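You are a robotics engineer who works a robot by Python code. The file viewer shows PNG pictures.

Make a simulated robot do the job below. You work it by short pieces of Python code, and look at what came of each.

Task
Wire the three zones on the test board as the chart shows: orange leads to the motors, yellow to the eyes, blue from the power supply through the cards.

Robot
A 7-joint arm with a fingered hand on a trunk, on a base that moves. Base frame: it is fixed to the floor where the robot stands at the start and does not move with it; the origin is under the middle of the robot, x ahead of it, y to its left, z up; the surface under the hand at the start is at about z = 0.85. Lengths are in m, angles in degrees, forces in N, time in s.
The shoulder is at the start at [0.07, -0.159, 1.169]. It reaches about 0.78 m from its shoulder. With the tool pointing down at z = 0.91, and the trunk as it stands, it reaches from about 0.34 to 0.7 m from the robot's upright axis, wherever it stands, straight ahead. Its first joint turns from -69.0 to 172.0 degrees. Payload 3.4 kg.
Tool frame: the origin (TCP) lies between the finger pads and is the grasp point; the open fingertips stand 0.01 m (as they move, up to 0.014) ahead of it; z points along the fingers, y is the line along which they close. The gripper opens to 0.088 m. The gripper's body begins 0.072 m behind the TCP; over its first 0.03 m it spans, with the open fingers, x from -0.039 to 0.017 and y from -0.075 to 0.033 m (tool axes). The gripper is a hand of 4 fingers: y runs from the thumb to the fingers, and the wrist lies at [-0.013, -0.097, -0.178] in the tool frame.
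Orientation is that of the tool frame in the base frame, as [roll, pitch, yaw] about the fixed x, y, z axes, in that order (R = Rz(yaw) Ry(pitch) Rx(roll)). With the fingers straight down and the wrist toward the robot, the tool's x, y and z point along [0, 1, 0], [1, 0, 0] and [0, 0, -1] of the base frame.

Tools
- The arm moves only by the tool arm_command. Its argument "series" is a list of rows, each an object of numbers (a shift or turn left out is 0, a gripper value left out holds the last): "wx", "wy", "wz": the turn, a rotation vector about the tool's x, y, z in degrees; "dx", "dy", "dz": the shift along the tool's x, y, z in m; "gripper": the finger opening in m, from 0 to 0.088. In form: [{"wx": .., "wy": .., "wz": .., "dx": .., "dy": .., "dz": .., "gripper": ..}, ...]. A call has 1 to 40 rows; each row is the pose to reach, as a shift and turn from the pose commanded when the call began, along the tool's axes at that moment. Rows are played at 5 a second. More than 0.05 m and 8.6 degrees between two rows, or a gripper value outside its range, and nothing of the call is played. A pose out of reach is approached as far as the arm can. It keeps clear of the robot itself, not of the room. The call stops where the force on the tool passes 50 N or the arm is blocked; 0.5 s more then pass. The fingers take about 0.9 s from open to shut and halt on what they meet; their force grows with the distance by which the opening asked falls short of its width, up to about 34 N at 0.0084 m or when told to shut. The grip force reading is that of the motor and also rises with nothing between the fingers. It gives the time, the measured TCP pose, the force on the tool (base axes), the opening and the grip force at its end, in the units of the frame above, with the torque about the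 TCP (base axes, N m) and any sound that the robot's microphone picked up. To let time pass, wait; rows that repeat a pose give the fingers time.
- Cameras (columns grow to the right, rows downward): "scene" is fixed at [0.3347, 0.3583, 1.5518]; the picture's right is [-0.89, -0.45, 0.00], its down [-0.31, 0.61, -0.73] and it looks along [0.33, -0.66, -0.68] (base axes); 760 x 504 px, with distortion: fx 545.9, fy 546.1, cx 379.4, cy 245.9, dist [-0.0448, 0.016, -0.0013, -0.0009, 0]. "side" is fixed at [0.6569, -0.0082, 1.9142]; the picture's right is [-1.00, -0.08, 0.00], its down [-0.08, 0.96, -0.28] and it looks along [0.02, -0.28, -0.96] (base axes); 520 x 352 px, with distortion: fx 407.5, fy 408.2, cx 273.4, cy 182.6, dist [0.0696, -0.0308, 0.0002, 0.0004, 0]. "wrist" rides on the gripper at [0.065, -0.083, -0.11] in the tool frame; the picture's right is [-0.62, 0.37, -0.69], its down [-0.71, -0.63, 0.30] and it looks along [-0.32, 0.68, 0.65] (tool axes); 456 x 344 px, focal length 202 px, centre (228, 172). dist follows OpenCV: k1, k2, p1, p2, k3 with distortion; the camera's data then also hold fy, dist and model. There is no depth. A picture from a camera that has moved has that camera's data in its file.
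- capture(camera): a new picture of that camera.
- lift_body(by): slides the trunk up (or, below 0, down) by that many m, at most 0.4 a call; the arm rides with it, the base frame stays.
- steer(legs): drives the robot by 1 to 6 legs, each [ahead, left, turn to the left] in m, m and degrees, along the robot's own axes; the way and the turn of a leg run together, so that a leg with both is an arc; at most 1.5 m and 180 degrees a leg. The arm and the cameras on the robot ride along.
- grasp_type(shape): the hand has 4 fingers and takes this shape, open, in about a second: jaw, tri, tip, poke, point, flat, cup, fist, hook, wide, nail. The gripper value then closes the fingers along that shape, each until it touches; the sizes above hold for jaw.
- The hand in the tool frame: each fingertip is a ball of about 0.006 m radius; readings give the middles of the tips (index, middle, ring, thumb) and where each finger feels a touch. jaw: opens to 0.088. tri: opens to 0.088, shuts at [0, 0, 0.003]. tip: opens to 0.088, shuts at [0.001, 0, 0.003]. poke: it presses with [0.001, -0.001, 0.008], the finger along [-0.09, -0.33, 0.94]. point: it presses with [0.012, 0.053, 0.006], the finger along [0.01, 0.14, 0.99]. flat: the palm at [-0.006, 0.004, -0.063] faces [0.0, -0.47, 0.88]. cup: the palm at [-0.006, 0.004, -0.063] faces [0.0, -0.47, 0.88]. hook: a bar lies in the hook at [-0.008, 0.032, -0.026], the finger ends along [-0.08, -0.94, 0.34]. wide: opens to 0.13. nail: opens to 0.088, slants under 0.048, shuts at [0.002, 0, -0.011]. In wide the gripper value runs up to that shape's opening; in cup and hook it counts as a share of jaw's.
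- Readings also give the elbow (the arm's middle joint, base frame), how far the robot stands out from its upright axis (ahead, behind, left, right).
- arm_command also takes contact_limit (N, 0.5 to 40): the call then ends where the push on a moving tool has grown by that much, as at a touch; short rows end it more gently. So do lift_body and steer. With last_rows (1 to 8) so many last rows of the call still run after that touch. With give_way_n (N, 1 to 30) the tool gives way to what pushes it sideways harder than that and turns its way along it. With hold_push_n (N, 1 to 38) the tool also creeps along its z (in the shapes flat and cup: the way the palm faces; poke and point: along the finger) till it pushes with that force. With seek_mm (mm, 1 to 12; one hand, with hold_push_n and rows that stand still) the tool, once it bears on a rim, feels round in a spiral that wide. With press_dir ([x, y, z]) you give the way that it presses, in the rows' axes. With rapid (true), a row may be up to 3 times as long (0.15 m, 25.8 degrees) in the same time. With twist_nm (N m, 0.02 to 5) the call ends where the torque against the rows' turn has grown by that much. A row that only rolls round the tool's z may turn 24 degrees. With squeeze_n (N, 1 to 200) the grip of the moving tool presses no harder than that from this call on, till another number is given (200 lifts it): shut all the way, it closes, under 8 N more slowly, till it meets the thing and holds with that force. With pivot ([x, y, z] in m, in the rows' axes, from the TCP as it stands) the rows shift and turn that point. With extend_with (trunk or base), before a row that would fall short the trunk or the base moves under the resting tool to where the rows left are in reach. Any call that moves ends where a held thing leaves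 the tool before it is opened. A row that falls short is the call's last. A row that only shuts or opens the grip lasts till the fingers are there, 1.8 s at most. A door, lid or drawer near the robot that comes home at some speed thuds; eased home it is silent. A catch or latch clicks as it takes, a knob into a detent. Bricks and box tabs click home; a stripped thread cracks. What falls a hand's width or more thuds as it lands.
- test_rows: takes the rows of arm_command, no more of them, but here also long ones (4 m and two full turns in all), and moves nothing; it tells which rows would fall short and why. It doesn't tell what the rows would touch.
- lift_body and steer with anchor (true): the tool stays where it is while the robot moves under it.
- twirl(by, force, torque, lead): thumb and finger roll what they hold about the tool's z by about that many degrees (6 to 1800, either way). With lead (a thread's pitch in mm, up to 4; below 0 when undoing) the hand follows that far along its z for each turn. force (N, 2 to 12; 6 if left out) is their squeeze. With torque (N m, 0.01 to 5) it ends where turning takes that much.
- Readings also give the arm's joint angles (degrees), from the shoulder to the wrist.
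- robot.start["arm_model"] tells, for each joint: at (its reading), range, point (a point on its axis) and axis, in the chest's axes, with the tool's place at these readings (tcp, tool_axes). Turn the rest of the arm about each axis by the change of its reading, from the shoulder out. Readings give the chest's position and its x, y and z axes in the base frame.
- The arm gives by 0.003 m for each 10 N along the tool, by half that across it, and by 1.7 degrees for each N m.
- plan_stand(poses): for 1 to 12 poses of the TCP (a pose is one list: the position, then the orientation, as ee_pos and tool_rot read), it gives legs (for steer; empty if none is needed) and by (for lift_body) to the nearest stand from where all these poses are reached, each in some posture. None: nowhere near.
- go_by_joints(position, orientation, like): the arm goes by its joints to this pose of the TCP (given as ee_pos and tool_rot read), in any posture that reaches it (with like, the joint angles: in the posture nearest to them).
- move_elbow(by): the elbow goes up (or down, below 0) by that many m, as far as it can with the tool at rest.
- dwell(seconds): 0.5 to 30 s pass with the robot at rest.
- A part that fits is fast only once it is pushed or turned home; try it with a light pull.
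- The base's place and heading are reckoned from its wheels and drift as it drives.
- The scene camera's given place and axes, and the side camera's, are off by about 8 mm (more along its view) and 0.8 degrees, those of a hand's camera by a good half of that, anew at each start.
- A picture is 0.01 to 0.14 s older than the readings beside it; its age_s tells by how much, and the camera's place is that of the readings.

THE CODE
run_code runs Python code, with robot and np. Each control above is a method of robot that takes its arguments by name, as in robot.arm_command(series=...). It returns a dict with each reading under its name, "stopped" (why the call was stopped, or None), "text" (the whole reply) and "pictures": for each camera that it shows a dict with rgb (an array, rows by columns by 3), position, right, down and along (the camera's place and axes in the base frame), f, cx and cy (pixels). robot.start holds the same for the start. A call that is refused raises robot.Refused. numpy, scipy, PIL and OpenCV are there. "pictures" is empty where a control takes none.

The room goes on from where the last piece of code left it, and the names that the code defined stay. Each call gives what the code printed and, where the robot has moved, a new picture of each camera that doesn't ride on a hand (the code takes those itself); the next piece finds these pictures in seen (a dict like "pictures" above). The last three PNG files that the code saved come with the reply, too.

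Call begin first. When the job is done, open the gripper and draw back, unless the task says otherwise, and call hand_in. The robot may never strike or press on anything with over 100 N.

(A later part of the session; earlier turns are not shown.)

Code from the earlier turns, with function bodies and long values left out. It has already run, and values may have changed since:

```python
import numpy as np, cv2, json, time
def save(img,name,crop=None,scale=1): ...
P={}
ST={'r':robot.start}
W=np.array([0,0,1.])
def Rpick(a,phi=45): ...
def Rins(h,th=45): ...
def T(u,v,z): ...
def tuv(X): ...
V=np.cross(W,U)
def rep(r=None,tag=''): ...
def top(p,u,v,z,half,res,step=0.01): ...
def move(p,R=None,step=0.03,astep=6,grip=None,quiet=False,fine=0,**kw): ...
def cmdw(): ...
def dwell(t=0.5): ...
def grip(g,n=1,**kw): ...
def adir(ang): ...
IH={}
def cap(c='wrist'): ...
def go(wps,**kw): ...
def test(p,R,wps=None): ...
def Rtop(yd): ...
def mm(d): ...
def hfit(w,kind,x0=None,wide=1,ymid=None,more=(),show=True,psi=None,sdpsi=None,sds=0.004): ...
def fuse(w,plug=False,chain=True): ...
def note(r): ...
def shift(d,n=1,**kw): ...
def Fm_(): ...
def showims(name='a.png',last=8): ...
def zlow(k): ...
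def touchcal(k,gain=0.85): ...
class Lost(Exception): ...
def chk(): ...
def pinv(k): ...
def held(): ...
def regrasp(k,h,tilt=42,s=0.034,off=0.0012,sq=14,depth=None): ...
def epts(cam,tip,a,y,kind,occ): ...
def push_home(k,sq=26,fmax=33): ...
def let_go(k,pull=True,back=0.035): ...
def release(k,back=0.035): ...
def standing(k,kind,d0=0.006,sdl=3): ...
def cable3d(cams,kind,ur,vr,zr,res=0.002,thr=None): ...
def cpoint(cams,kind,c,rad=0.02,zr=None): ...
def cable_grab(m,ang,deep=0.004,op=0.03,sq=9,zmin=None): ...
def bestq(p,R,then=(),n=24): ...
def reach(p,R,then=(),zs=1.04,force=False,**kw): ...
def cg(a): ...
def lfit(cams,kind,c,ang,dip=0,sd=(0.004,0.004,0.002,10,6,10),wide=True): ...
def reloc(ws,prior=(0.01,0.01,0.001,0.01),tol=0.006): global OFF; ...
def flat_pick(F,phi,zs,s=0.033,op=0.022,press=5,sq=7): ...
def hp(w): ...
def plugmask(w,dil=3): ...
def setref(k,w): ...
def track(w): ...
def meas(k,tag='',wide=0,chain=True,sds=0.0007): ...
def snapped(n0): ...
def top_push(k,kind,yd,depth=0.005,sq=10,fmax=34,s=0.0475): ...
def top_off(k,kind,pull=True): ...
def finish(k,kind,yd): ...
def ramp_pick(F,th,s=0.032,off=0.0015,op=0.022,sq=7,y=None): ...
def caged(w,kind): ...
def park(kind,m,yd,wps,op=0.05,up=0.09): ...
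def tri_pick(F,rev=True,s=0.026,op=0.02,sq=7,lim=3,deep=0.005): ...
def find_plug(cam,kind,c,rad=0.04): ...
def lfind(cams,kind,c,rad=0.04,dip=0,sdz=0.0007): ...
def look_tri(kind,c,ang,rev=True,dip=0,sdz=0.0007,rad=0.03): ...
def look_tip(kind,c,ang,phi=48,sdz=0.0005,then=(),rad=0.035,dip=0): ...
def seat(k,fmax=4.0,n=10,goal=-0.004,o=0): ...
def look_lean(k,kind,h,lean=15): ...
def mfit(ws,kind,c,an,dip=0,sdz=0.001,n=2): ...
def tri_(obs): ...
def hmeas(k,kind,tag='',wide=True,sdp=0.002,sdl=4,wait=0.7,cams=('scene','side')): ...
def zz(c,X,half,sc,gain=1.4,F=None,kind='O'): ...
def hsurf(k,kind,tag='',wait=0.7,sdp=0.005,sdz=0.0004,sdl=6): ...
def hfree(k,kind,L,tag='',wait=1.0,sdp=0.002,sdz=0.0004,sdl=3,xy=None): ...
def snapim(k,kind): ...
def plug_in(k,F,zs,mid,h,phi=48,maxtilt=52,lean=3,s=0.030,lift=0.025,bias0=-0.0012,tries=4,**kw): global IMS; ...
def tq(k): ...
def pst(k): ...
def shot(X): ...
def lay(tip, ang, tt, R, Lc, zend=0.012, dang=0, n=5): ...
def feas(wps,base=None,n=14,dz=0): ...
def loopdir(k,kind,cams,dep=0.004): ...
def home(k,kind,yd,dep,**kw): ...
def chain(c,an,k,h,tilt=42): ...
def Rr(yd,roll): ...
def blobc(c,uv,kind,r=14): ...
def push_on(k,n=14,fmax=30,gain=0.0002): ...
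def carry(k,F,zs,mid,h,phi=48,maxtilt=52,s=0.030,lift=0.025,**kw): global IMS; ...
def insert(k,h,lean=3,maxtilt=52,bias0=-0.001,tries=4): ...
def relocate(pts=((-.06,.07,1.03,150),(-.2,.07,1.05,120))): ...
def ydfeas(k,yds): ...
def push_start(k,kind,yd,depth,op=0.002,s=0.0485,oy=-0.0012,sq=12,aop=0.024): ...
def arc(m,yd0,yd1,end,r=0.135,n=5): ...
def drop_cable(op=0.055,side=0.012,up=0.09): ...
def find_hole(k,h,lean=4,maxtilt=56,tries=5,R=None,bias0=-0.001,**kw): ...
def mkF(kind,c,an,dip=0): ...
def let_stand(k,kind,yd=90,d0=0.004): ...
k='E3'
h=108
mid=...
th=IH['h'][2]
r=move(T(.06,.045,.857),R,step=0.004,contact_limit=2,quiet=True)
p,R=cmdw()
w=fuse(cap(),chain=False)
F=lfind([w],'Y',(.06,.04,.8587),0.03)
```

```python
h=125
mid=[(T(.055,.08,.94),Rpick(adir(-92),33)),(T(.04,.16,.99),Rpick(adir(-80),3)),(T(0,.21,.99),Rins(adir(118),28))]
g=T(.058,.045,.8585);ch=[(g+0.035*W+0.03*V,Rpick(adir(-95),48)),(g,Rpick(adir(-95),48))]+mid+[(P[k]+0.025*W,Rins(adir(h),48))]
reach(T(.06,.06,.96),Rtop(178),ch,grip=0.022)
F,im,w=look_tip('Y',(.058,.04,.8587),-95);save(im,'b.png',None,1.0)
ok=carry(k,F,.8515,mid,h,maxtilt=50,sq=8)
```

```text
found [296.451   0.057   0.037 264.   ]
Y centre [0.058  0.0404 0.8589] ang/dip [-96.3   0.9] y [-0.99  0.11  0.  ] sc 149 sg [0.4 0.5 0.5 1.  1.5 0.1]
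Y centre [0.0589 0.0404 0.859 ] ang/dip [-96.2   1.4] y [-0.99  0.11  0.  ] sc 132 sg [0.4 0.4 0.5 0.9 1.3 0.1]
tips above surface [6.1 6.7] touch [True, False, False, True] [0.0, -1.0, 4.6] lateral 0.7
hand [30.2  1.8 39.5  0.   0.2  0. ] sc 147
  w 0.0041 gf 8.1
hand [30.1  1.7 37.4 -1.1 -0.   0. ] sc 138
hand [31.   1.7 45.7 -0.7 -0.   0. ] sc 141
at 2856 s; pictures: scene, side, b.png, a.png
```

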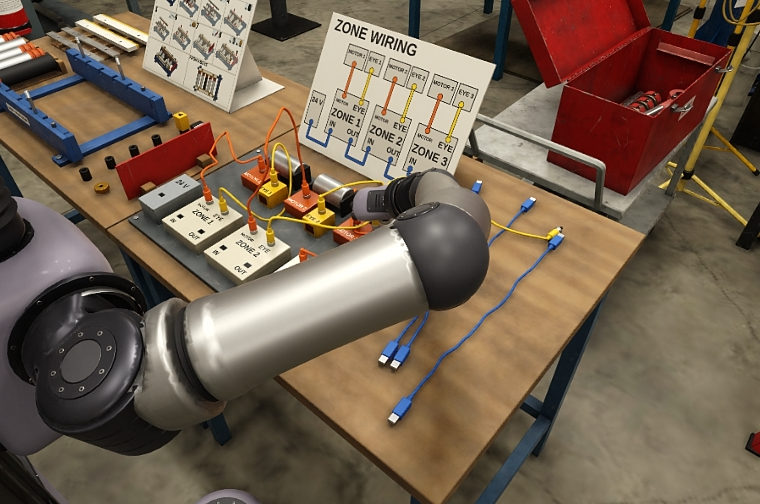

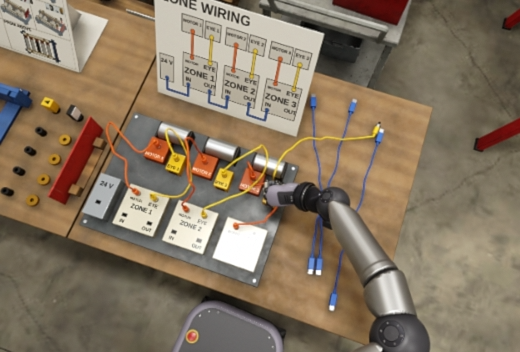

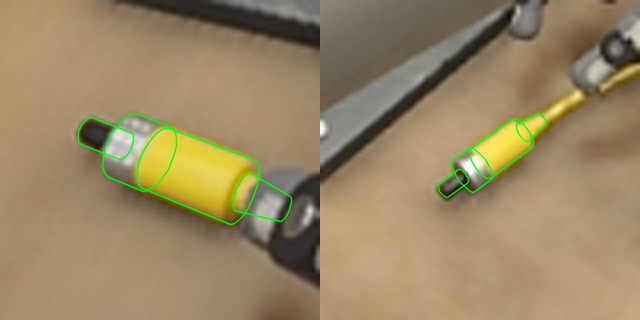

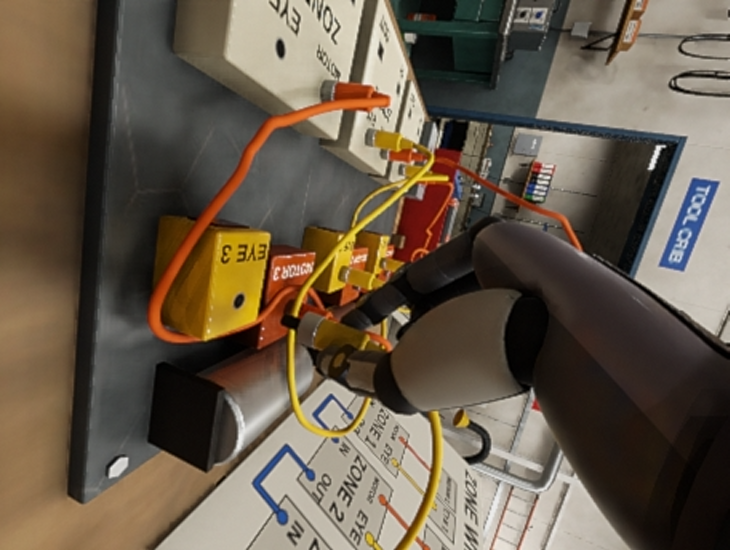

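```python
ok=insert(k,h,lean=1,maxtilt=50,tries=2)
```

```text
hover tip [-0.1 -0.3  9.5] lean [-1.  2.] h [31.   1.5 46.7 -0.3  0. ] sc147 F [-0.4 -0.1  0. ] gf 3.2 2 ncc0.00
 over  tip [ 0.4 -0.3  5.1] lean [-1.  2.] h [31.   1.5 46.8 -0.4  0. ] sc155 F [-0.  -0.2 -0.3] gf 3.5 2 ncc0.94
 poke  tip [-0.1  0.2 -1.2] lean [1. 0.] h [30.8  1.1 44.7 -0.2  0. ] sc127 F [ 0.2  0.4 -0.2] gf 3.3 2 ncc0.92
 more  tip [ 1.  -0.4 -1.2] lean [1. 0.] h [30.1  1.7 44.8 -0.3  0. ] sc130 F [-0.4 -0.   2.5] gf 6.9 2 ncc0.91
 seat  tip [ 1.8 -0.6 -1.2] lean [0. 2.] h [29.4  2.3 46.   0.5  0. ] sc128 F [ 0.2 -0.1  3.6] gf 7.8 2 ncc0.92
 seat  tip [ 0.5 -0.2 -1.1] lean [ 1. -0.] h [29.   2.4 44.2  0.2  0. ] sc132 F [0.7 0.6 4. ] gf 8.2 3 ncc0.92
 seat  tip [-1.   0.6 -1.3] lean [ 2. -1.] h [28.9  1.8 43.1  0.2  0. ] sc131 F [0.7 0.3 3.6] gf 8.7 3 ncc0.92
 seat  tip [-1.   0.6 -2.3] lean [ 1. -1.] h [28.9  1.7 43.4  0.   0. ] sc126 F [0.5 0.  4.8] gf 7.7 3 ncc0.90
 seat  tip [-0.8  0.6 -2.4] lean [ 1. -0.] h [28.9  1.8 44.   0.3  0. ] sc124 F [ 0.5 -0.4  5.8] gf 8.2 2 ncc0.90
   bias -1.8
 lift  tip [ 0.9 -4.3  2.3] lean [-4.  8.] h [31.3  1.3 53.4  0.4  0. ] sc136 F [-0.7 -0.  -0.2] gf 4.1 2 ncc0.94
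 over  tip [0.1 2.  4.7] lean [-3.  4.] h [30.6  0.4 49.8 -0.5  0. ] sc145 F [ 0.2 -0.5 -0.1] gf 3.4 2 ncc0.93
 over  tip [1.9 0.1 4.6] lean [-3.  5.] h [30.4  1.3 50.6  0.1  0. ] sc146 F [ 0.  -0.2  0. ] gf 4.1 2 ncc0.94
 poke  tip [ 1.  -0.1 -0.4] lean [-1.  4.] h [29.8  1.7 48.7  0.5  0. ] sc137 F [-0.1  0.2  0.4] gf 3.5 2 ncc0.92
 more  tip [ 1.5 -0.3 -0.4] lean [-2.  6.] h [29.7  1.7 50.9  0.6  0. ] sc146 F [-0.3  0.1  1. ] gf 3.5 2 ncc0.91
 more  tip [ 1.2 -0.3 -1.2] lean [-2.  4.] h [29.3  2.  49.4  0.2  0. ] sc126 F [-1.  -0.1  3.8] gf 8.0 2 ncc0.91
 seat  tip [ 0.   0.1 -1.2] lean [1. 0.] h [29.1  2.1 44.6  0.2  0. ] sc127 F [-0.4  0.1  2.2] gf 8.1 2 ncc0.92
 seat  tip [-1.4  0.8 -1.1] lean [ 2. -0.] h [28.9  2.  43.8  0.4  0. ] sc140 F [0.2 0.6 3. ] gf 7.9 3 ncc0.92
 seat  tip [-0.6  0.3 -1.8] lean [0. 1.] h [28.9  2.1 45.2  0.1  0. ] sc133 F [-1.   0.4  5.6] gf 8.1 3 ncc0.91
 seat  tip [-0.5  0.2 -3. ] lean [ 1. -1.] h [29.4  2.  43.7 -0.1  0. ] sc115 F [-0.4  0.8  4.6] gf 8.0 2 ncc0.91
found True
 t 2882.3 uvz [-0.0264  0.2235  0.9249] Fuvw [0.5 1.5 5.3] w 0.0026 gf 8.0 q [ 103   34   51   87   -3  -34 -153]   {'mean force': [0.28, -0.82, 4.65], 'touch': [[0.0016, 0.0052, 0.0043], None, None, [0.0023, -0.0078, 0.0031]]}
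at 2882 s; pictures: scene, side, b.png
```

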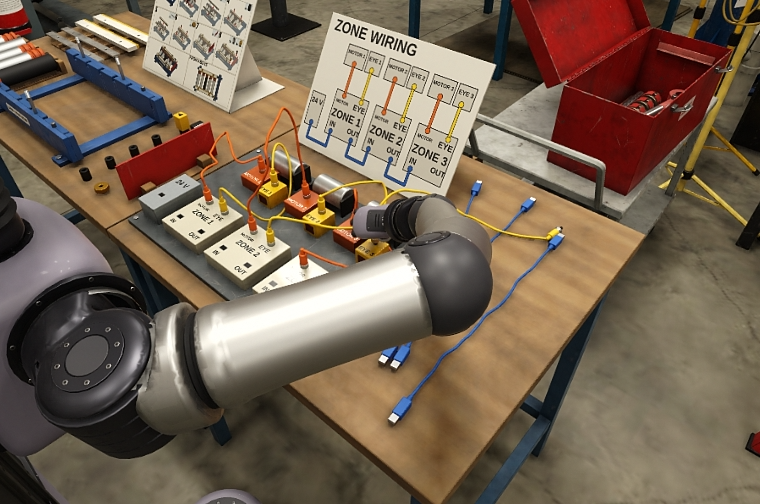

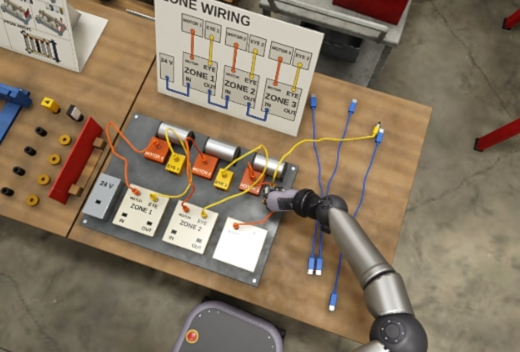

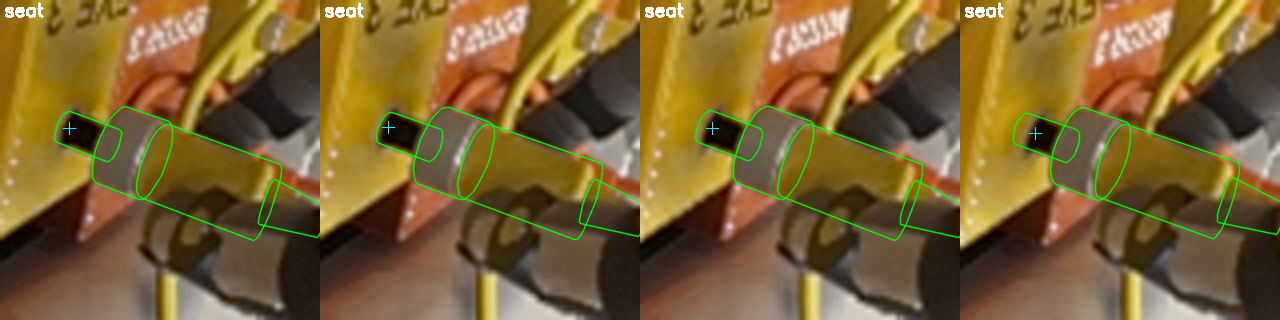

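```python
e=seat(k,fmax=7.0,n=5,goal=-0.0044)
if e[2]<-0.0035: dep,az,L=let_stand(k,'Y',130,0.004)
```

```text
seat  tip [ 0.6 -0.6 -4. ] lean [-0.  1.] h [29.5  2.  46.2 -0.3  0. ] sc108 F [-0.   0.8  6. ] gf 8.6 1 ncc0.00
 seat  tip [ 0.6 -0.3 -4.1] lean [-1.  1.] h [29.4  1.9 46.4 -0.4  0. ] sc103 F [0.2 0.4 6.7] gf 7.9 2 ncc0.00
 seat  tip [-0.3 -0.3 -4.3] lean [0. 0.] h [29.2  1.8 45.1 -0.2  0. ] sc103 F [-0.   1.   7.3] gf 8.4 2 ncc0.00
 seat  tip [-0.1  0.2 -4.1] lean [ 1. -1.] h [28.7  1.9 43.6 -0.1  0. ] sc101 F [0.4 0.9 8.5] gf 7.8 2 ncc0.00
E3 tip [ 0.1  0.1 -5.2] top leans (u,v) [2.6 0.4] sc 124 sg [0.3 0.2 0.6 1.9 1.  0.1]
cable [[0, 0, 45], [-1, 3, 52]]
az 108 L 3
at 2899 s; pictures: scene, side, a.png
```

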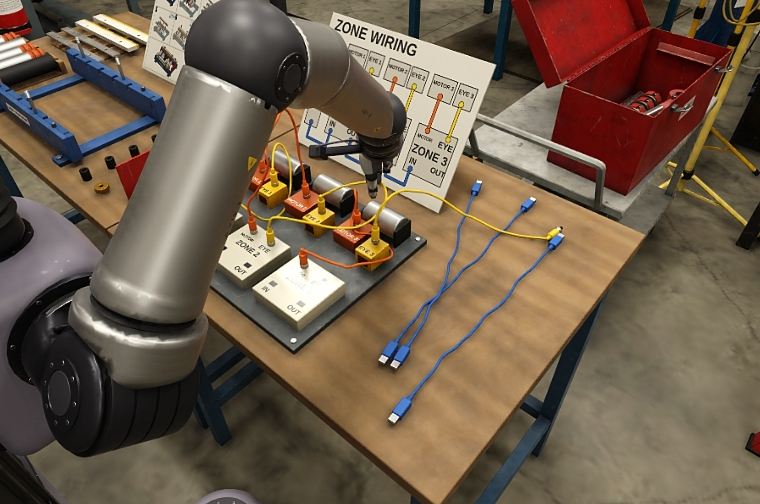

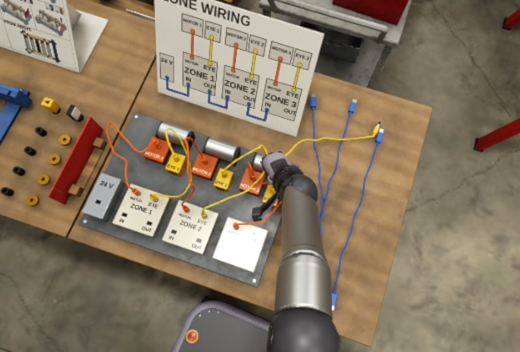

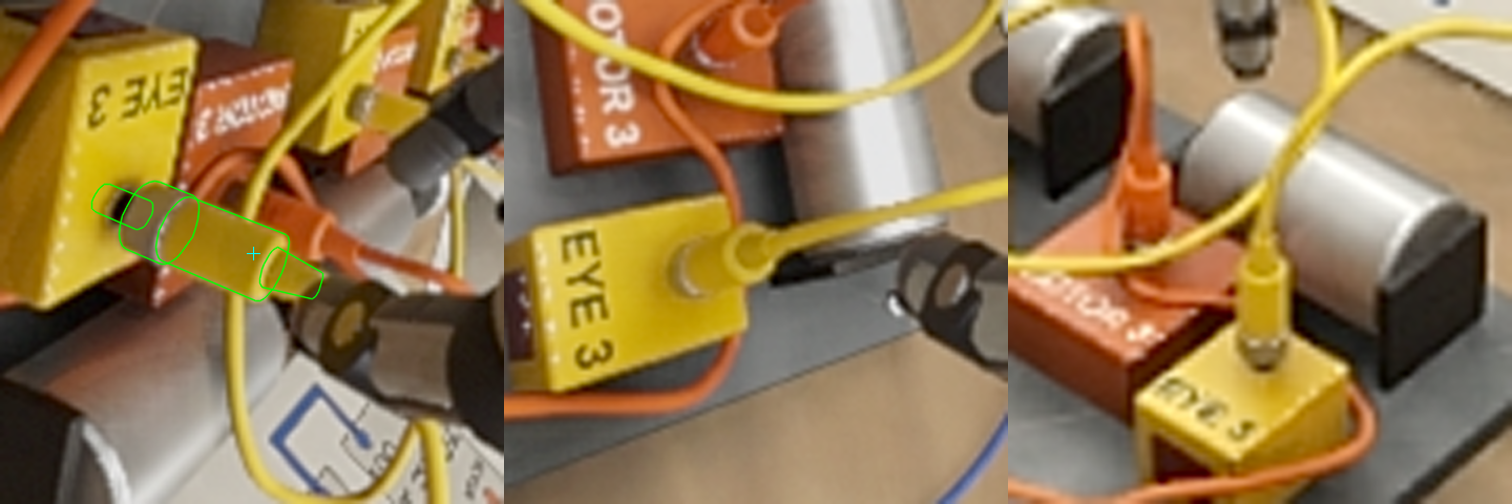

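```python
o=ydfeas(k,(165,175,185,195));print(o)
yd=[y for y,m_ in o if m_>3]
if yd: ok=home(k,'Y',min(yd,key=lambda y:abs(y-185)),dep,aop=0.021)
```

```text
[(165, 52), (175, 47), (185, 45), (195, 40)]
  at plug [-0.2  0.4 -0.4] plug [0.9 0.2 0. ] sc 89 3 None None [-0.1 -0.1  0.5]
  z 45.8 [ 1.3 -1.4] [-0.2 -0.4  0.4] M [-47.  23.   0.] 0.1 tips y [7.3, 6.6, -5.9, -7.9] [None, [-4, 4, 4], None, [-1, -3, 4]]
  z 44.3 [ 2.3 -0.6] [0.2 0.3 1.8] M [  3.   1. -10.] 0.1 tips y [7.3, 6.6, -5.9, -7.9] [None, [-5, 3, 4], None, [-2, -3, 5]]
  z 44.3 [ 1.7 -0.7] [-0.   0.2  4.4] M [-27.  15.  30.] 0.1 tips y [7.3, 6.6, -5.9, -7.8] [None, [-5, 5, 6], None, [-1, -3, 3]]
  z 42.6 [ 1.7 -0.3] [-0.8  0.3  7.2] M [35.  7. -0.] 0.1 tips y [7.3, 6.6, -5.9, -7.8] [None, [-4, 4, 7], None, [-1, -4, 3]]
  z 41.8 [-0.1 -1. ] [-1.1  1.  12. ] M [39. 16. -2.] 0.0 tips y [7.3, 5.9, -5.8, -8.6] [None, [-4, 4, 8], None, [-1, -4, 4]]
   HEARD snap
  z 40.4 [-1.4 -0.2] [-0.5  0.6 13.7] M [-2. 40.  8.] 0.2 tips y [7.3, 5.9, -5.7, -8.6] [None, [-4, 5, 9], None, [0, -3, 4]]
SNAP
   pull [ 1.1  0.6 -1.8]
E3 tip [-0.1 -0.1 -7.8] top leans (u,v) [-0.7 -0.8] sc 96 sg [0.3 0.3 0.8 0.8 0.6 0.1]
home True ['E1', 'E2', 'E3', 'M1', 'M2', 'M3', 'Z1E', 'Z1M', 'Z2E', 'Z2M', 'Z3M']
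at 2929 s; pictures: scene, side, a.png
```

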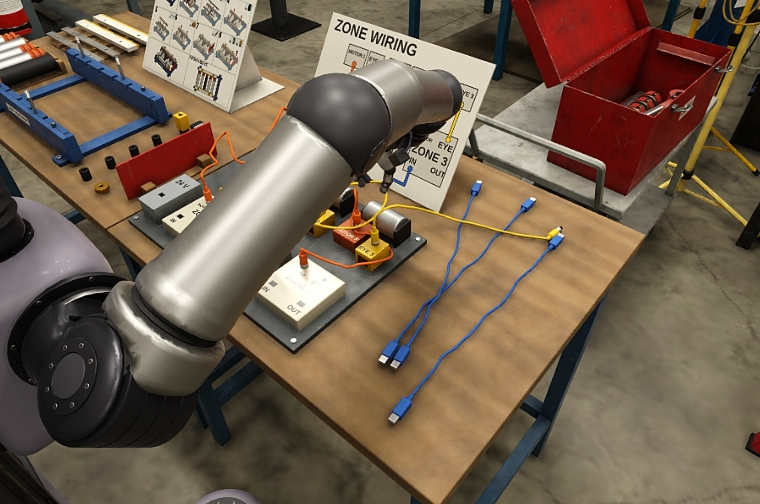

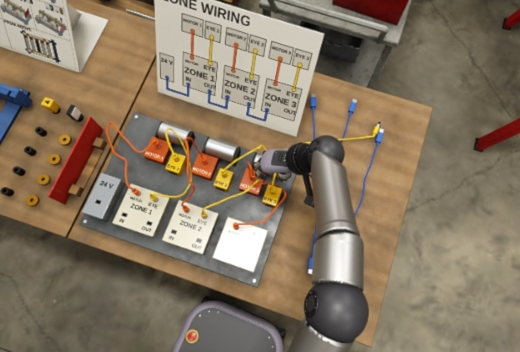

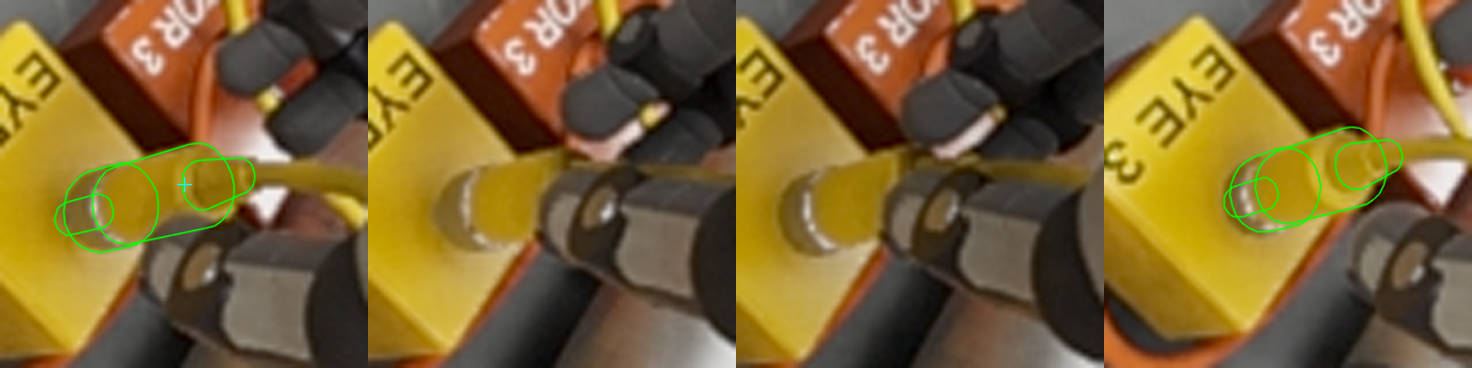

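```python
R=Rr(125,35);reach(T(.07,.33,1.02),R,[(T(.07,.39,.90),R)],zs=1.08);dwell(0.5);w=fuse(cap(),chain=False);s=cap('scene');sd=cap('side')
G,S=cable3d([w,s,sd],'Y',(-.04,.18),(.26,.5),(.852,1.0),0.003)
for u in np.arange(-.03,.17,.015):
    m_=abs(G[:,0]-u)<0.003;j=S[m_].argmax();print(np.round(G[m_][j],3),round(float(S[m_][j]),2))
save(w['rgb'],'a.png',None,1.7)
```

```text
[-0.028  0.311  0.93 ] 0.96
[-0.013  0.383  0.879] 0.59
[0.002 0.386 0.879] 0.84
[0.014 0.392 0.876] 0.9
[0.029 0.395 0.876] 0.32
[0.044 0.383 0.894] 0.0
[0.059 0.26  0.852] 0.0
[0.077 0.299 0.972] 0.36
[0.089 0.278 0.993] 0.35
[0.104 0.278 0.996] 0.0
[0.122 0.458 0.852] 0.71
[0.137 0.458 0.858] 0.75
[0.152 0.464 0.858] 0.78
[0.164 0.47  0.858] 0.81
at 2932 s; pictures: scene, side, a.png
```

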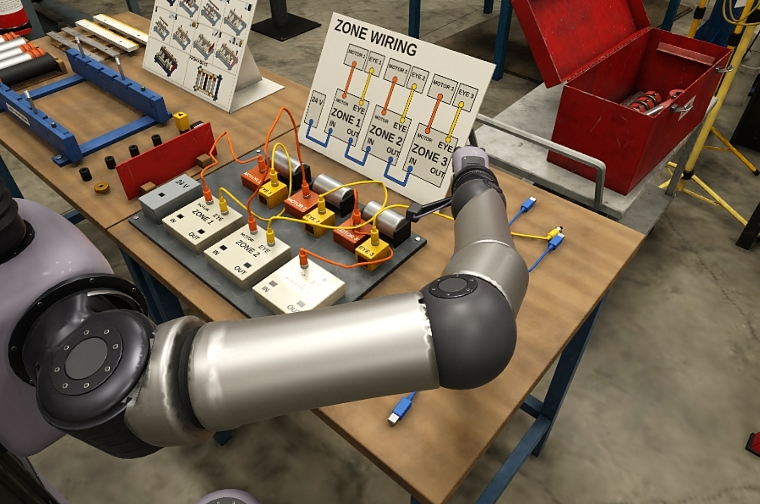

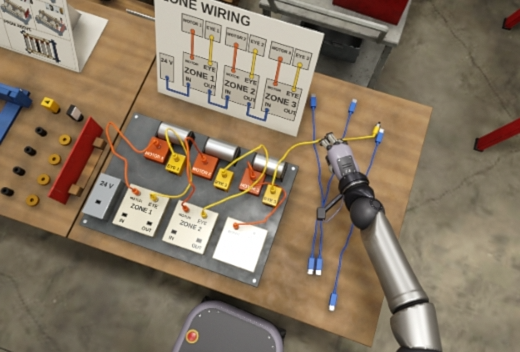

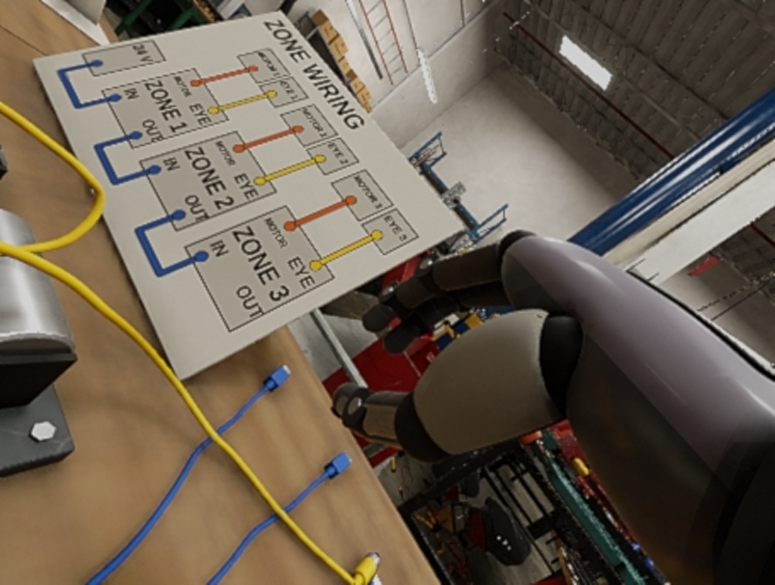

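```python
s=cap('scene');sd=cap('side');w=cap()
save(s['rgb'],'a.png',None,2);save(sd['rgb'],'b.png',None,2.5);save(w['rgb'],'c.png',None,2)
```

```text
at 2932 s; pictures: a.png, b.png, c.png
```

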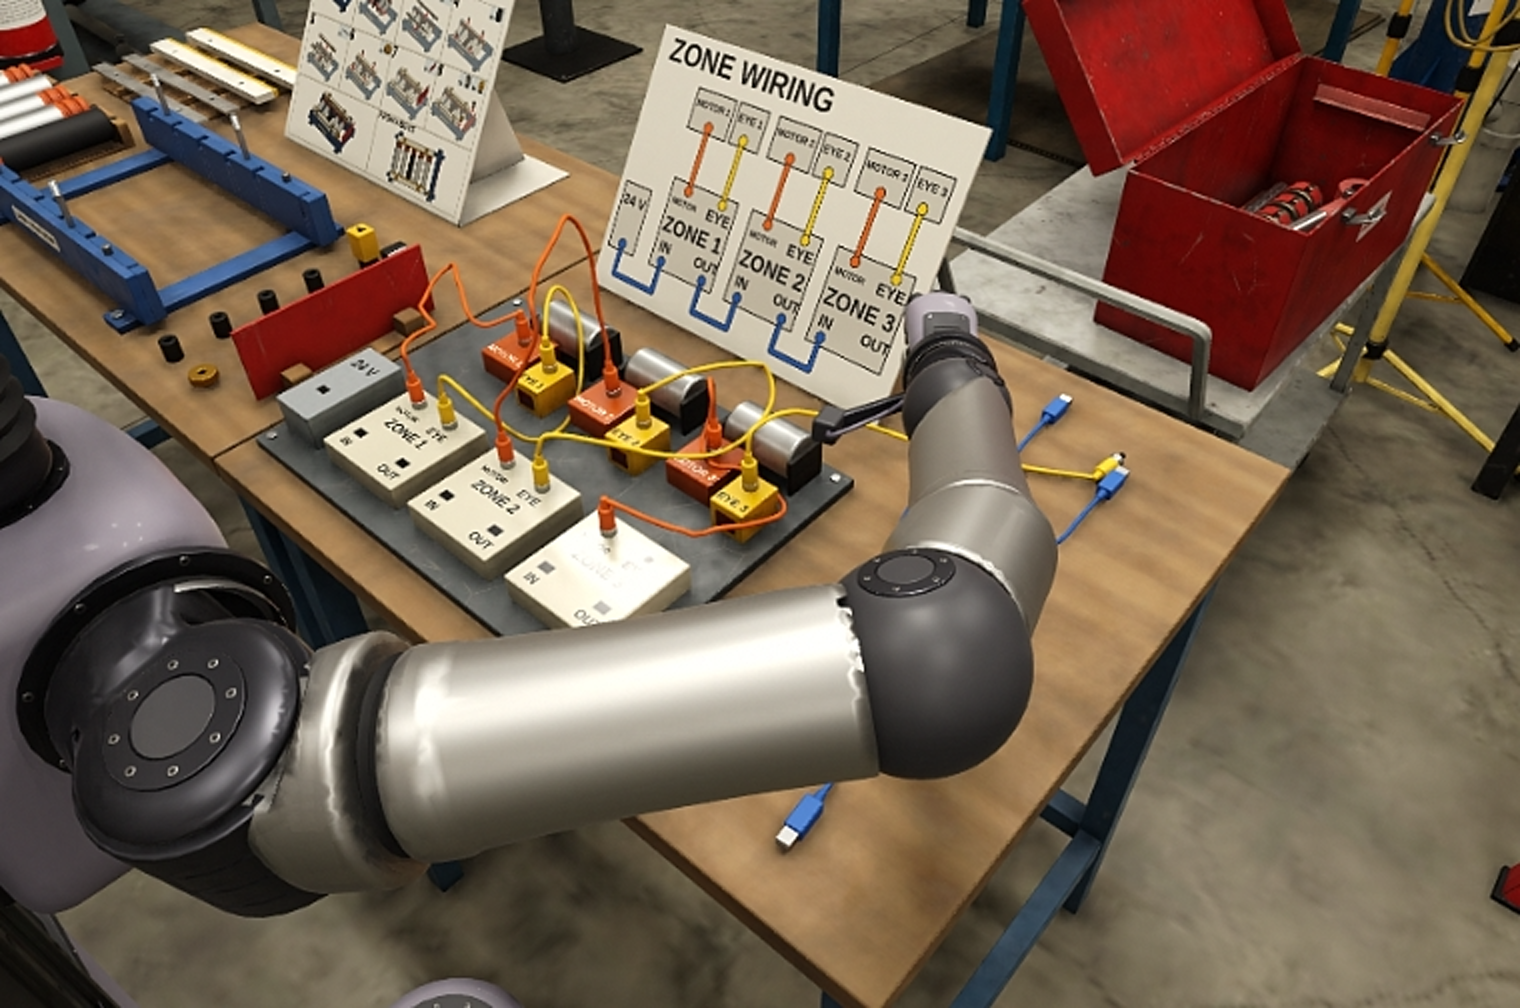

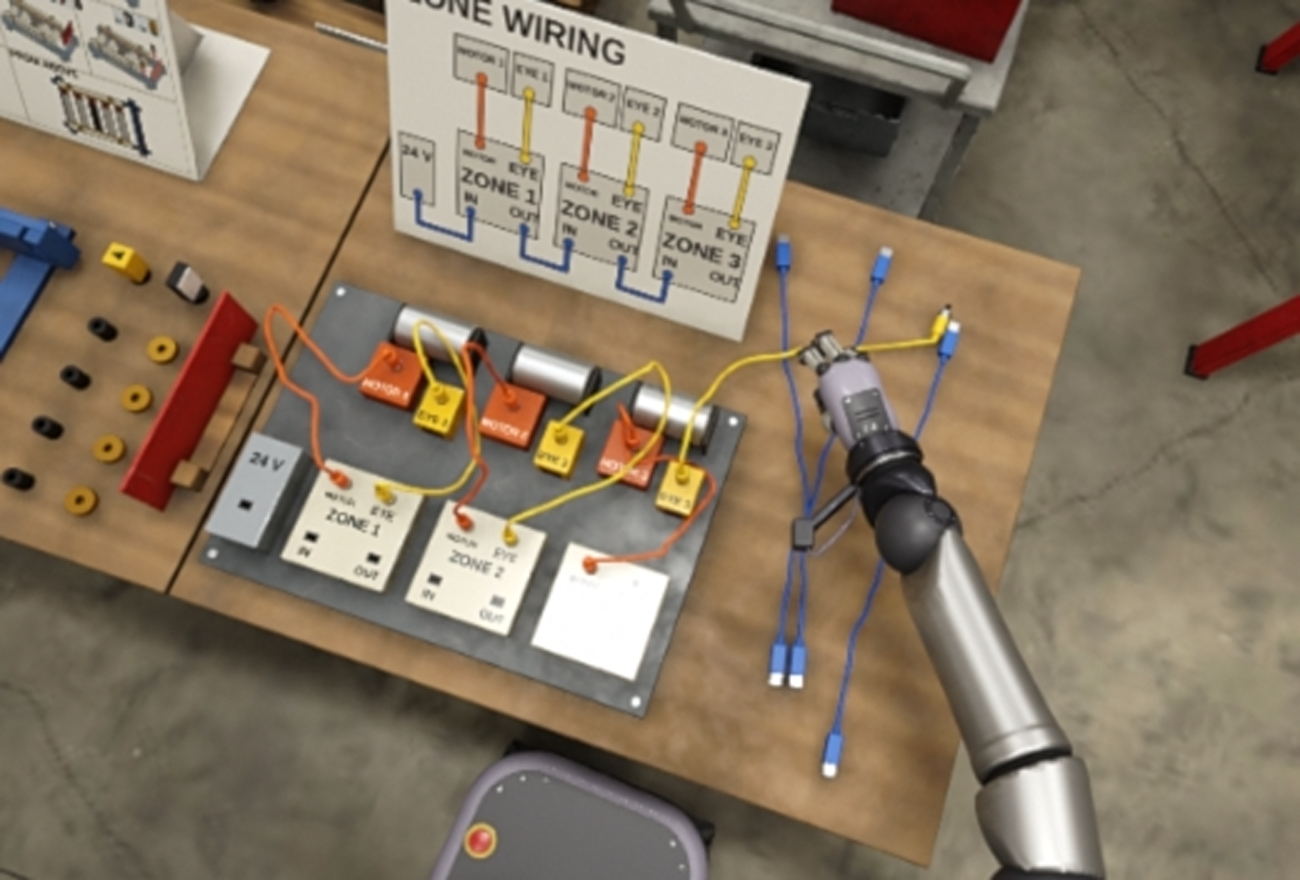

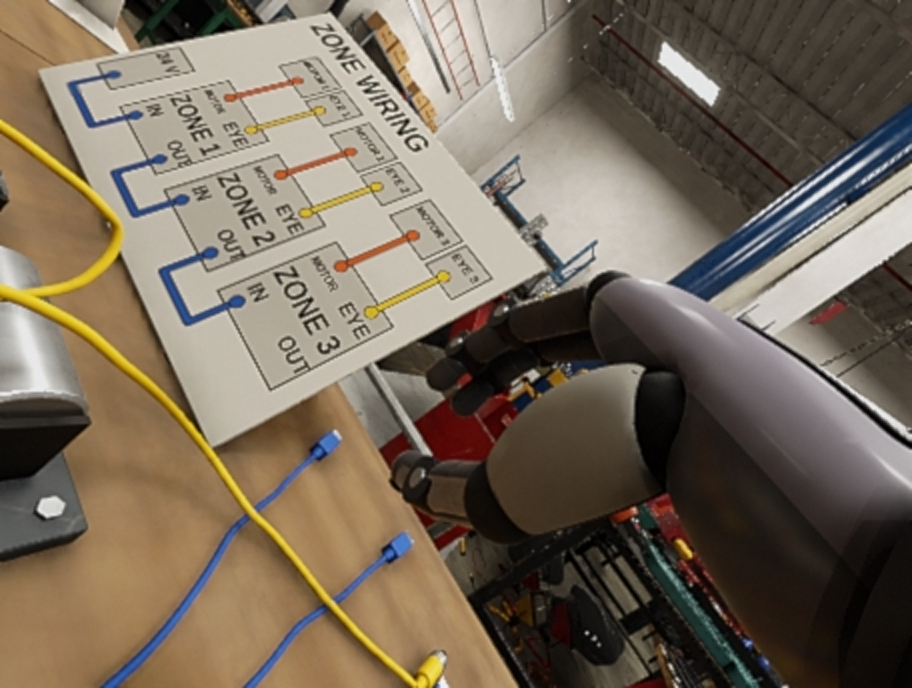

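```python
print({k:np.round(tuv(P[k]),4) for k in ['E3','Z3E','M3','Z3M']})
w=fuse(cap(),chain=False);sd=cap('side')
for c in [(.03,.395,.874),(.045,.403,.872),(.06,.412,.87),(.075,.42,.868)]:
    m,t=cpoint([w,sd],'Y',c,0.006,(0.853,0.89))
for yd in (110,120,130):
    for roll in (0,10,20,25,30,35):
        g=T(.055,.408,.868);R=Rr(yd,roll);print(yd,roll,test(None,None,[(g+0.04*W,R),(g,R)])[:110])
save(top(sd,.06,.41,.865,.1,.0003,0.02),'a.png');print(ST['r'].get('chest'),ST['r'].keys())
```

```text
{'E3': array([-0.0276,  0.2257,  0.8974]), 'Z3E': array([-0.0375,  0.1078,  0.8912]), 'M3': array([-0.0894,  0.2445,  0.8915]), 'Z3M': array([-0.0856,  0.1078,  0.8912])}
cable at [0.0262 0.398  0.8734] ang 60 slope -36 spread [0.9 2.6 4.1] max 0.79
cable at [0.0404 0.4065 0.8707] ang 90 slope -48 spread [0.8 1.5 2.9] max 1.03
cable at [0.054  0.4157 0.8686] ang 90 slope -49 spread [0.  0.8 2.8] max 0.04
code145:10: RuntimeWarning: invalid value encountered in divide
  m=(g*w_[:,None]).sum(0)/w_.sum();ev,vec=np.linalg.eigh(((g-m).T*w_)@(g-m)/w_.sum());t=vec[:,2];t=t*np.sign(t[1] if abs(t[1])>.3 else t[0])
Traceback (most recent call last):
  File "code305", line 4, in <module>
    m,t=cpoint([w,sd],'Y',c,0.006,(0.853,0.89))
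        ~~~~~~^^^^^^^^^^^^^^^^^^^^^^^^^^^^^^^^^
  File "code145", line 10, in cpoint
    m=(g*w_[:,None]).sum(0)/w_.sum();ev,vec=np.linalg.eigh(((g-m).T*w_)@(g-m)/w_.sum());t=vec[:,2];t=t*np.sign(t[1] if abs(t[1])>.3 else t[0])
                                            ~~~~~~~~~~~~~~^^^^^^^^^^^^^^^^^^^^^^^^^^^^^
numpy.linalg.LinAlgError: Eigenvalues did not converge
at 2932 s; pictures: none, as the robot has not moved
```

```python
for u in (.02,.035,.05,.065,.08,.095,.11):
    G,S=cable3d([w,sd],'Y',(u-.001,u+.001),(.37,.48),(.853,.9),0.0015);j=S.argmax();print(np.round(G[j],4),round(S[j],2))
for yd in (110,120,130):
    for roll in (10,20,25,30,35):
        g=T(.055,.42,.866);R=Rr(yd,roll);print(yd,roll,test(None,None,[(g+0.04*W,R),(g,R)])[:110])
save(top(sd,.06,.41,.865,.1,.0003,0.02),'a.png');print(ST['r'].keys())
```

```text
[0.019  0.3955 0.874 ] 0.84
[0.0355 0.4105 0.865 ] 1.03
[0.049  0.4135 0.868 ] 0.34
[0.064 0.37  0.853] 0.0
[0.079 0.37  0.853] 0.0
[0.0955 0.442  0.859 ] 0.0
[0.1105 0.445  0.859 ] 0.76
110 10 would fall short: row 5 (row 5: the arm is stretched; short by 0.011 m and 0.0 degrees; the last pose is in re
110 20 every row is in reach
110 25 every row is in reach
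110 30 every row is in reach
110 35 every row is in reach
120 10 would fall short: row 4, 5 (row 4: the arm is stretched; short by 0.007 m and 1.0 degrees; the last pose is in
120 20 every row is in reach
120 25 every row is in reach
120 30 every row is in reach
120 35 every row is in reach
130 10 would fall short: row 4, 5 (row 4: the arm is stretched; short by 0.021 m and 4.0 degrees; no clear posture re
130 20 would fall short: row 3, 4 (row 3: the arm is stretched; short by 0.01 m and 1.0 degrees; the last pose is in 
130 25 would fall short: row 3, 4 (row 3: the arm is stretched; short by 0.005 m and 0.0 degrees; the last pose is in
130 30 would fall short: row 4 (row 4: the arm is stretched; short by 0.041 m and 0.0 degrees; the last pose is in re
130 35 would fall short: row 4 (row 4: the arm is stretched; short by 0.037 m and 0.0 degrees; the last pose is in re
dict_keys(['stopped', 'text', 'time_s', 'ee_pos', 'tool_rot', 'contact_force', 'mean force', 'torque', 'gripper_width', 'gripper_force', 'shape', 'fingertips', 'joint angles', 'elbow', 'trunk travel left (down, up)', 'robot x, y, heading', 'stands out', 'chest position', 'chest axes', 'pictures'])
at 2932 s; pictures: scene, side, a.png
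```

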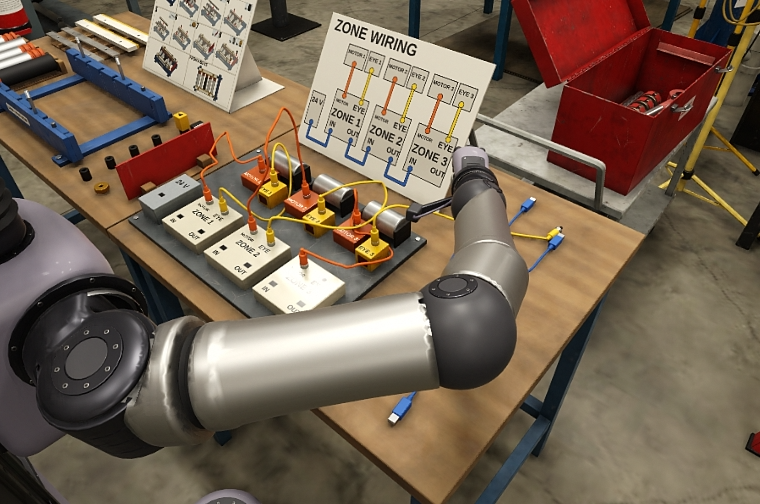

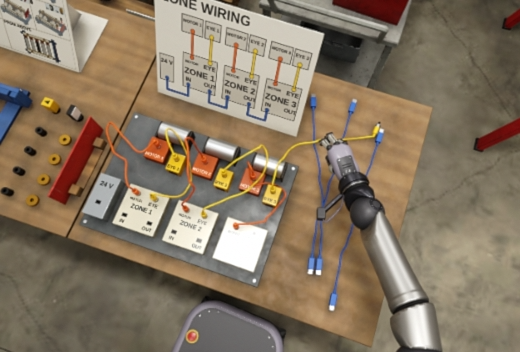

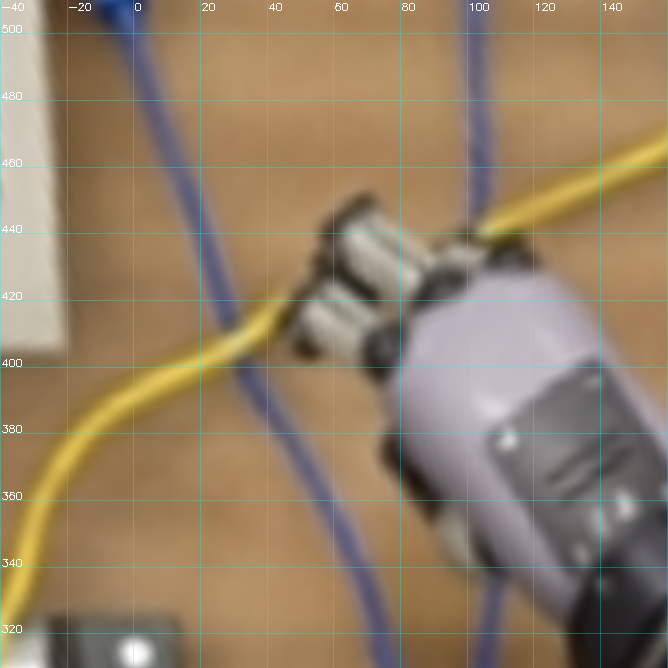

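```python
R=Rr(115,22);g=T(.068,.425,.864)
print(test(None,None,[(g+0.05*W,R),(g-0.005*W,R)]))
go([(g+0.05*W,R)],quiet=True,grip=0.026);dwell(0.5);w2=fuse(cap(),chain=False)
for u in (.05,.06,.07,.08,.09):
    G,S=cable3d([w,w2],'Y',(u-.001,u+.001),(.39,.46),(.853,.89),0.001);j=S.argmax();print(np.round(G[j],4),round(S[j],2))
save(w2['rgb'],'a.png',None,2)
```

```text
every row is in reach
[0.049 0.421 0.862] 0.84
[0.059 0.421 0.865] 0.82
[0.07  0.427 0.863] 0.79
[0.079 0.435 0.858] 0.72
[0.091 0.435 0.861] 0.74
at 2934 s; pictures: scene, side, a.png
```

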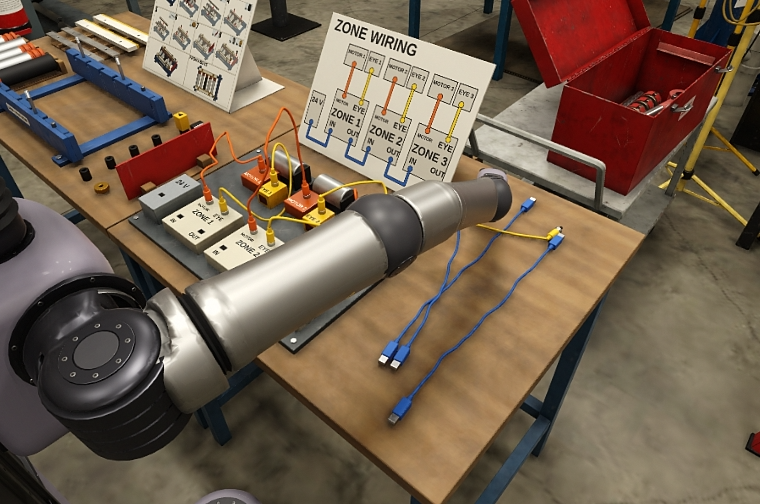

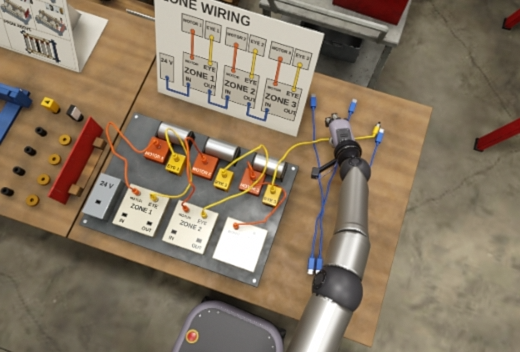

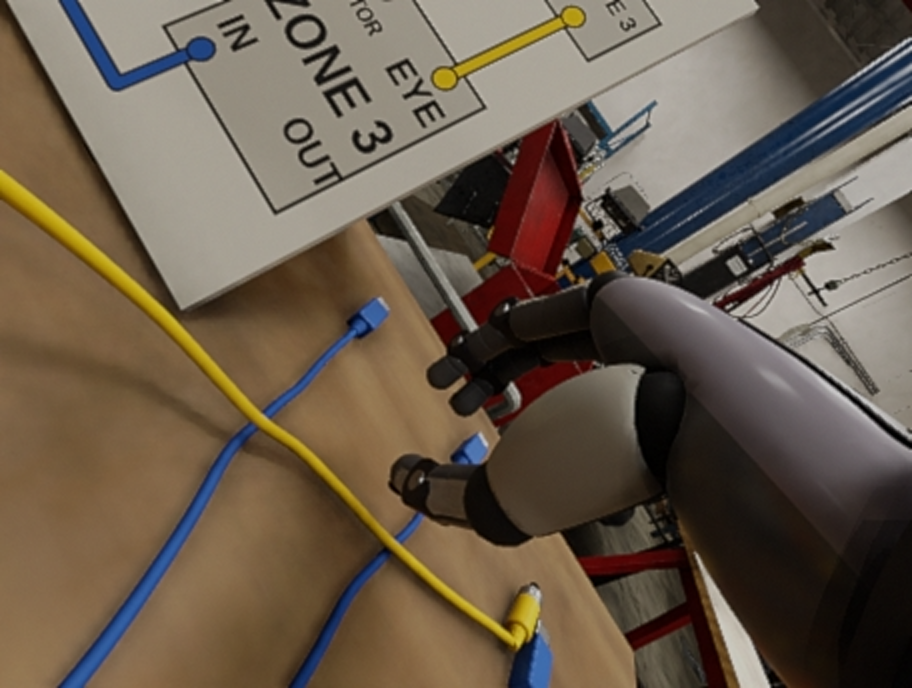

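```python
r=ST['r'];print(r['elbow'],r['chest position'],r['trunk travel left (down, up)'],r['joint angles'],r['stands out'])
for m in [(.066,.426,.86),(.055,.42,.86)]:
  for yd in (100,105,110,115):
    for roll in (8,12,15,18):
        g=T(*m);R=Rr(yd,roll);print(m,yd,roll,test(None,None,[(g+0.04*W,R),(g,R)])[:230])
```

```text
[0.5643, -0.0821, 1.1595] [0.8251, 0.2105, 1.1601] [-0.785, 0.055] [95.4, 7.8, 24.8, 37.6, 46.7, -16.5, -85.3] [0.791, 0.253, 0.246, 0.265]
(0.066, 0.426, 0.86) 100 8 would fall short: row 4 (row 4: the arm is stretched; short by 0.03 m and 0.0 degrees; the last pose is in reach with the trunk moved by -0.05 m; with extend_with the robot looks for a place from which the rows are in reach)
(0.066, 0.426, 0.86) 100 12 every row is in reach
(0.066, 0.426, 0.86) 100 15 every row is in reach
(0.066, 0.426, 0.86) 100 18 every row is in reach
(0.066, 0.426, 0.86) 105 8 would fall short: row 4 (row 4: the arm is stretched; short by 0.037 m and 2.0 degrees; the last pose is in reach with the trunk moved by -0.05 m; with extend_with the robot looks for a place from which the rows are in reach)
(0.066, 0.426, 0.86) 105 12 would fall short: row 3 (row 3: the arm is stretched; short by 0.014 m and 0.0 degrees; the last pose is in reach with the trunk moved by -0.05 m; with extend_with the robot looks for a place from which the rows are in reach)
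(0.066, 0.426, 0.86) 105 15 every row is in reach
(0.066, 0.426, 0.86) 105 18 every row is in reach
(0.066, 0.426, 0.86) 110 8 would fall short: row 2, 3 (row 2: the arm is stretched; short by 0.004 m and 4.0 degrees; the last pose is in reach with the trunk moved by -0.1 m; with extend_with the robot looks for a place from which the rows are in reach)
(0.066, 0.426, 0.86) 110 12 would fall short: row 3 (row 3: the arm is stretched; short by 0.031 m and 0.0 degrees; the last pose is in reach with the trunk moved by -0.05 m; with extend_with the robot looks for a place from which the rows are in reach)
(0.066, 0.426, 0.86) 110 15 would fall short: row 3 (row 3: the arm is stretched; short by 0.01 m and 0.0 degrees; the last pose is in reach with the trunk moved by -0.05 m; with extend_with the robot looks for a place from which the rows are in reach)
(0.066, 0.426, 0.86) 110 18 every row is in reach
(0.066, 0.426, 0.86) 115 8 would fall short: row 2, 3 (row 2: the arm is stretched; short by 0.006 m and 6.0 degrees; no clear posture reaches the last pose from here; it does with the base 0.1 m ahead and 0.0 to the left; with extend_with the robot looks f
(0.066, 0.426, 0.86) 115 12 would fall short: row 3 (row 3: the arm is stretched; short by 0.039 m and 2.0 degrees; the last pose is in reach with the trunk moved by -0.1 m; with extend_with the robot looks for a place from which the rows are in reach)
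(0.066, 0.426, 0.86) 115 15 would fall short: row 2 (row 2: the arm is stretched; short by 0.03 m and 0.0 degrees; the last pose is in reach with the trunk moved by -0.05 m; with extend_with the robot looks for a place from which the rows are in reach)
(0.066, 0.426, 0.86) 115 18 would fall short: row 2 (row 2: the arm is stretched; short by 0.01 m and 0.0 degrees; the last pose is in reach with the trunk moved by -0.05 m; with extend_with the robot looks for a place from which the rows are in reach)
(0.055, 0.42, 0.86) 100 8 would fall short: row 4 (row 4: the arm is stretched; short by 0.008 m and 0.0 degrees; the last pose is in reach with the trunk moved by -0.05 m; with extend_with the robot looks for a place from which the rows are in reach)
(0.055, 0.42, 0.86) 100 12 every row is in reach
(0.055, 0.42, 0.86) 100 15 every row is in reach
(0.055, 0.42, 0.86) 100 18 every row is in reach
(0.055, 0.42, 0.86) 105 8 would fall short: row 4 (row 4: the arm is stretched; short by 0.019 m and 0.0 degrees; the last pose is in reach with the trunk moved by -0.05 m; with extend_with the robot looks for a place from which the rows are in reach)
(0.055, 0.42, 0.86) 105 12 every row is in reach
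(0.055, 0.42, 0.86) 105 15 every row is in reach
(0.055, 0.42, 0.86) 105 18 every row is in reach
(0.055, 0.42, 0.86) 110 8 would fall short: row 3 (row 3: the arm is stretched; short by 0.038 m and 0.0 degrees; the last pose is in reach with the trunk moved by -0.05 m; with extend_with the robot looks for a place from which the rows are in reach)
(0.055, 0.42, 0.86) 110 12 would fall short: row 3 (row 3: the arm is stretched; short by 0.008 m and 0.0 degrees; another posture of the arm reaches the last pose; with extend_with the robot looks for a place from which the rows are in reach)
(0.055, 0.42, 0.86) 110 15 every row is in reach
(0.055, 0.42, 0.86) 110 18 every row is in reach
(0.055, 0.42, 0.86) 115 8 would fall short: row 2, 3 (row 2: the arm is stretched; short by 0.004 m and 3.0 degrees; the last pose is in reach with the trunk moved by -0.1 m; with extend_with the robot looks for a place from which the rows are in reach)
(0.055, 0.42, 0.86) 115 12 would fall short: row 3 (row 3: the arm is stretched; short by 0.03 m and 0.0 degrees; the last pose is in reach with the trunk moved by -0.05 m; with extend_with the robot looks for a place from which the rows are in reach)
(0.055, 0.42, 0.86) 115 15 every row is in reach
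(0.055, 0.42, 0.86) 115 18 every row is in reach
at 2934 s; pictures: scene, side
```

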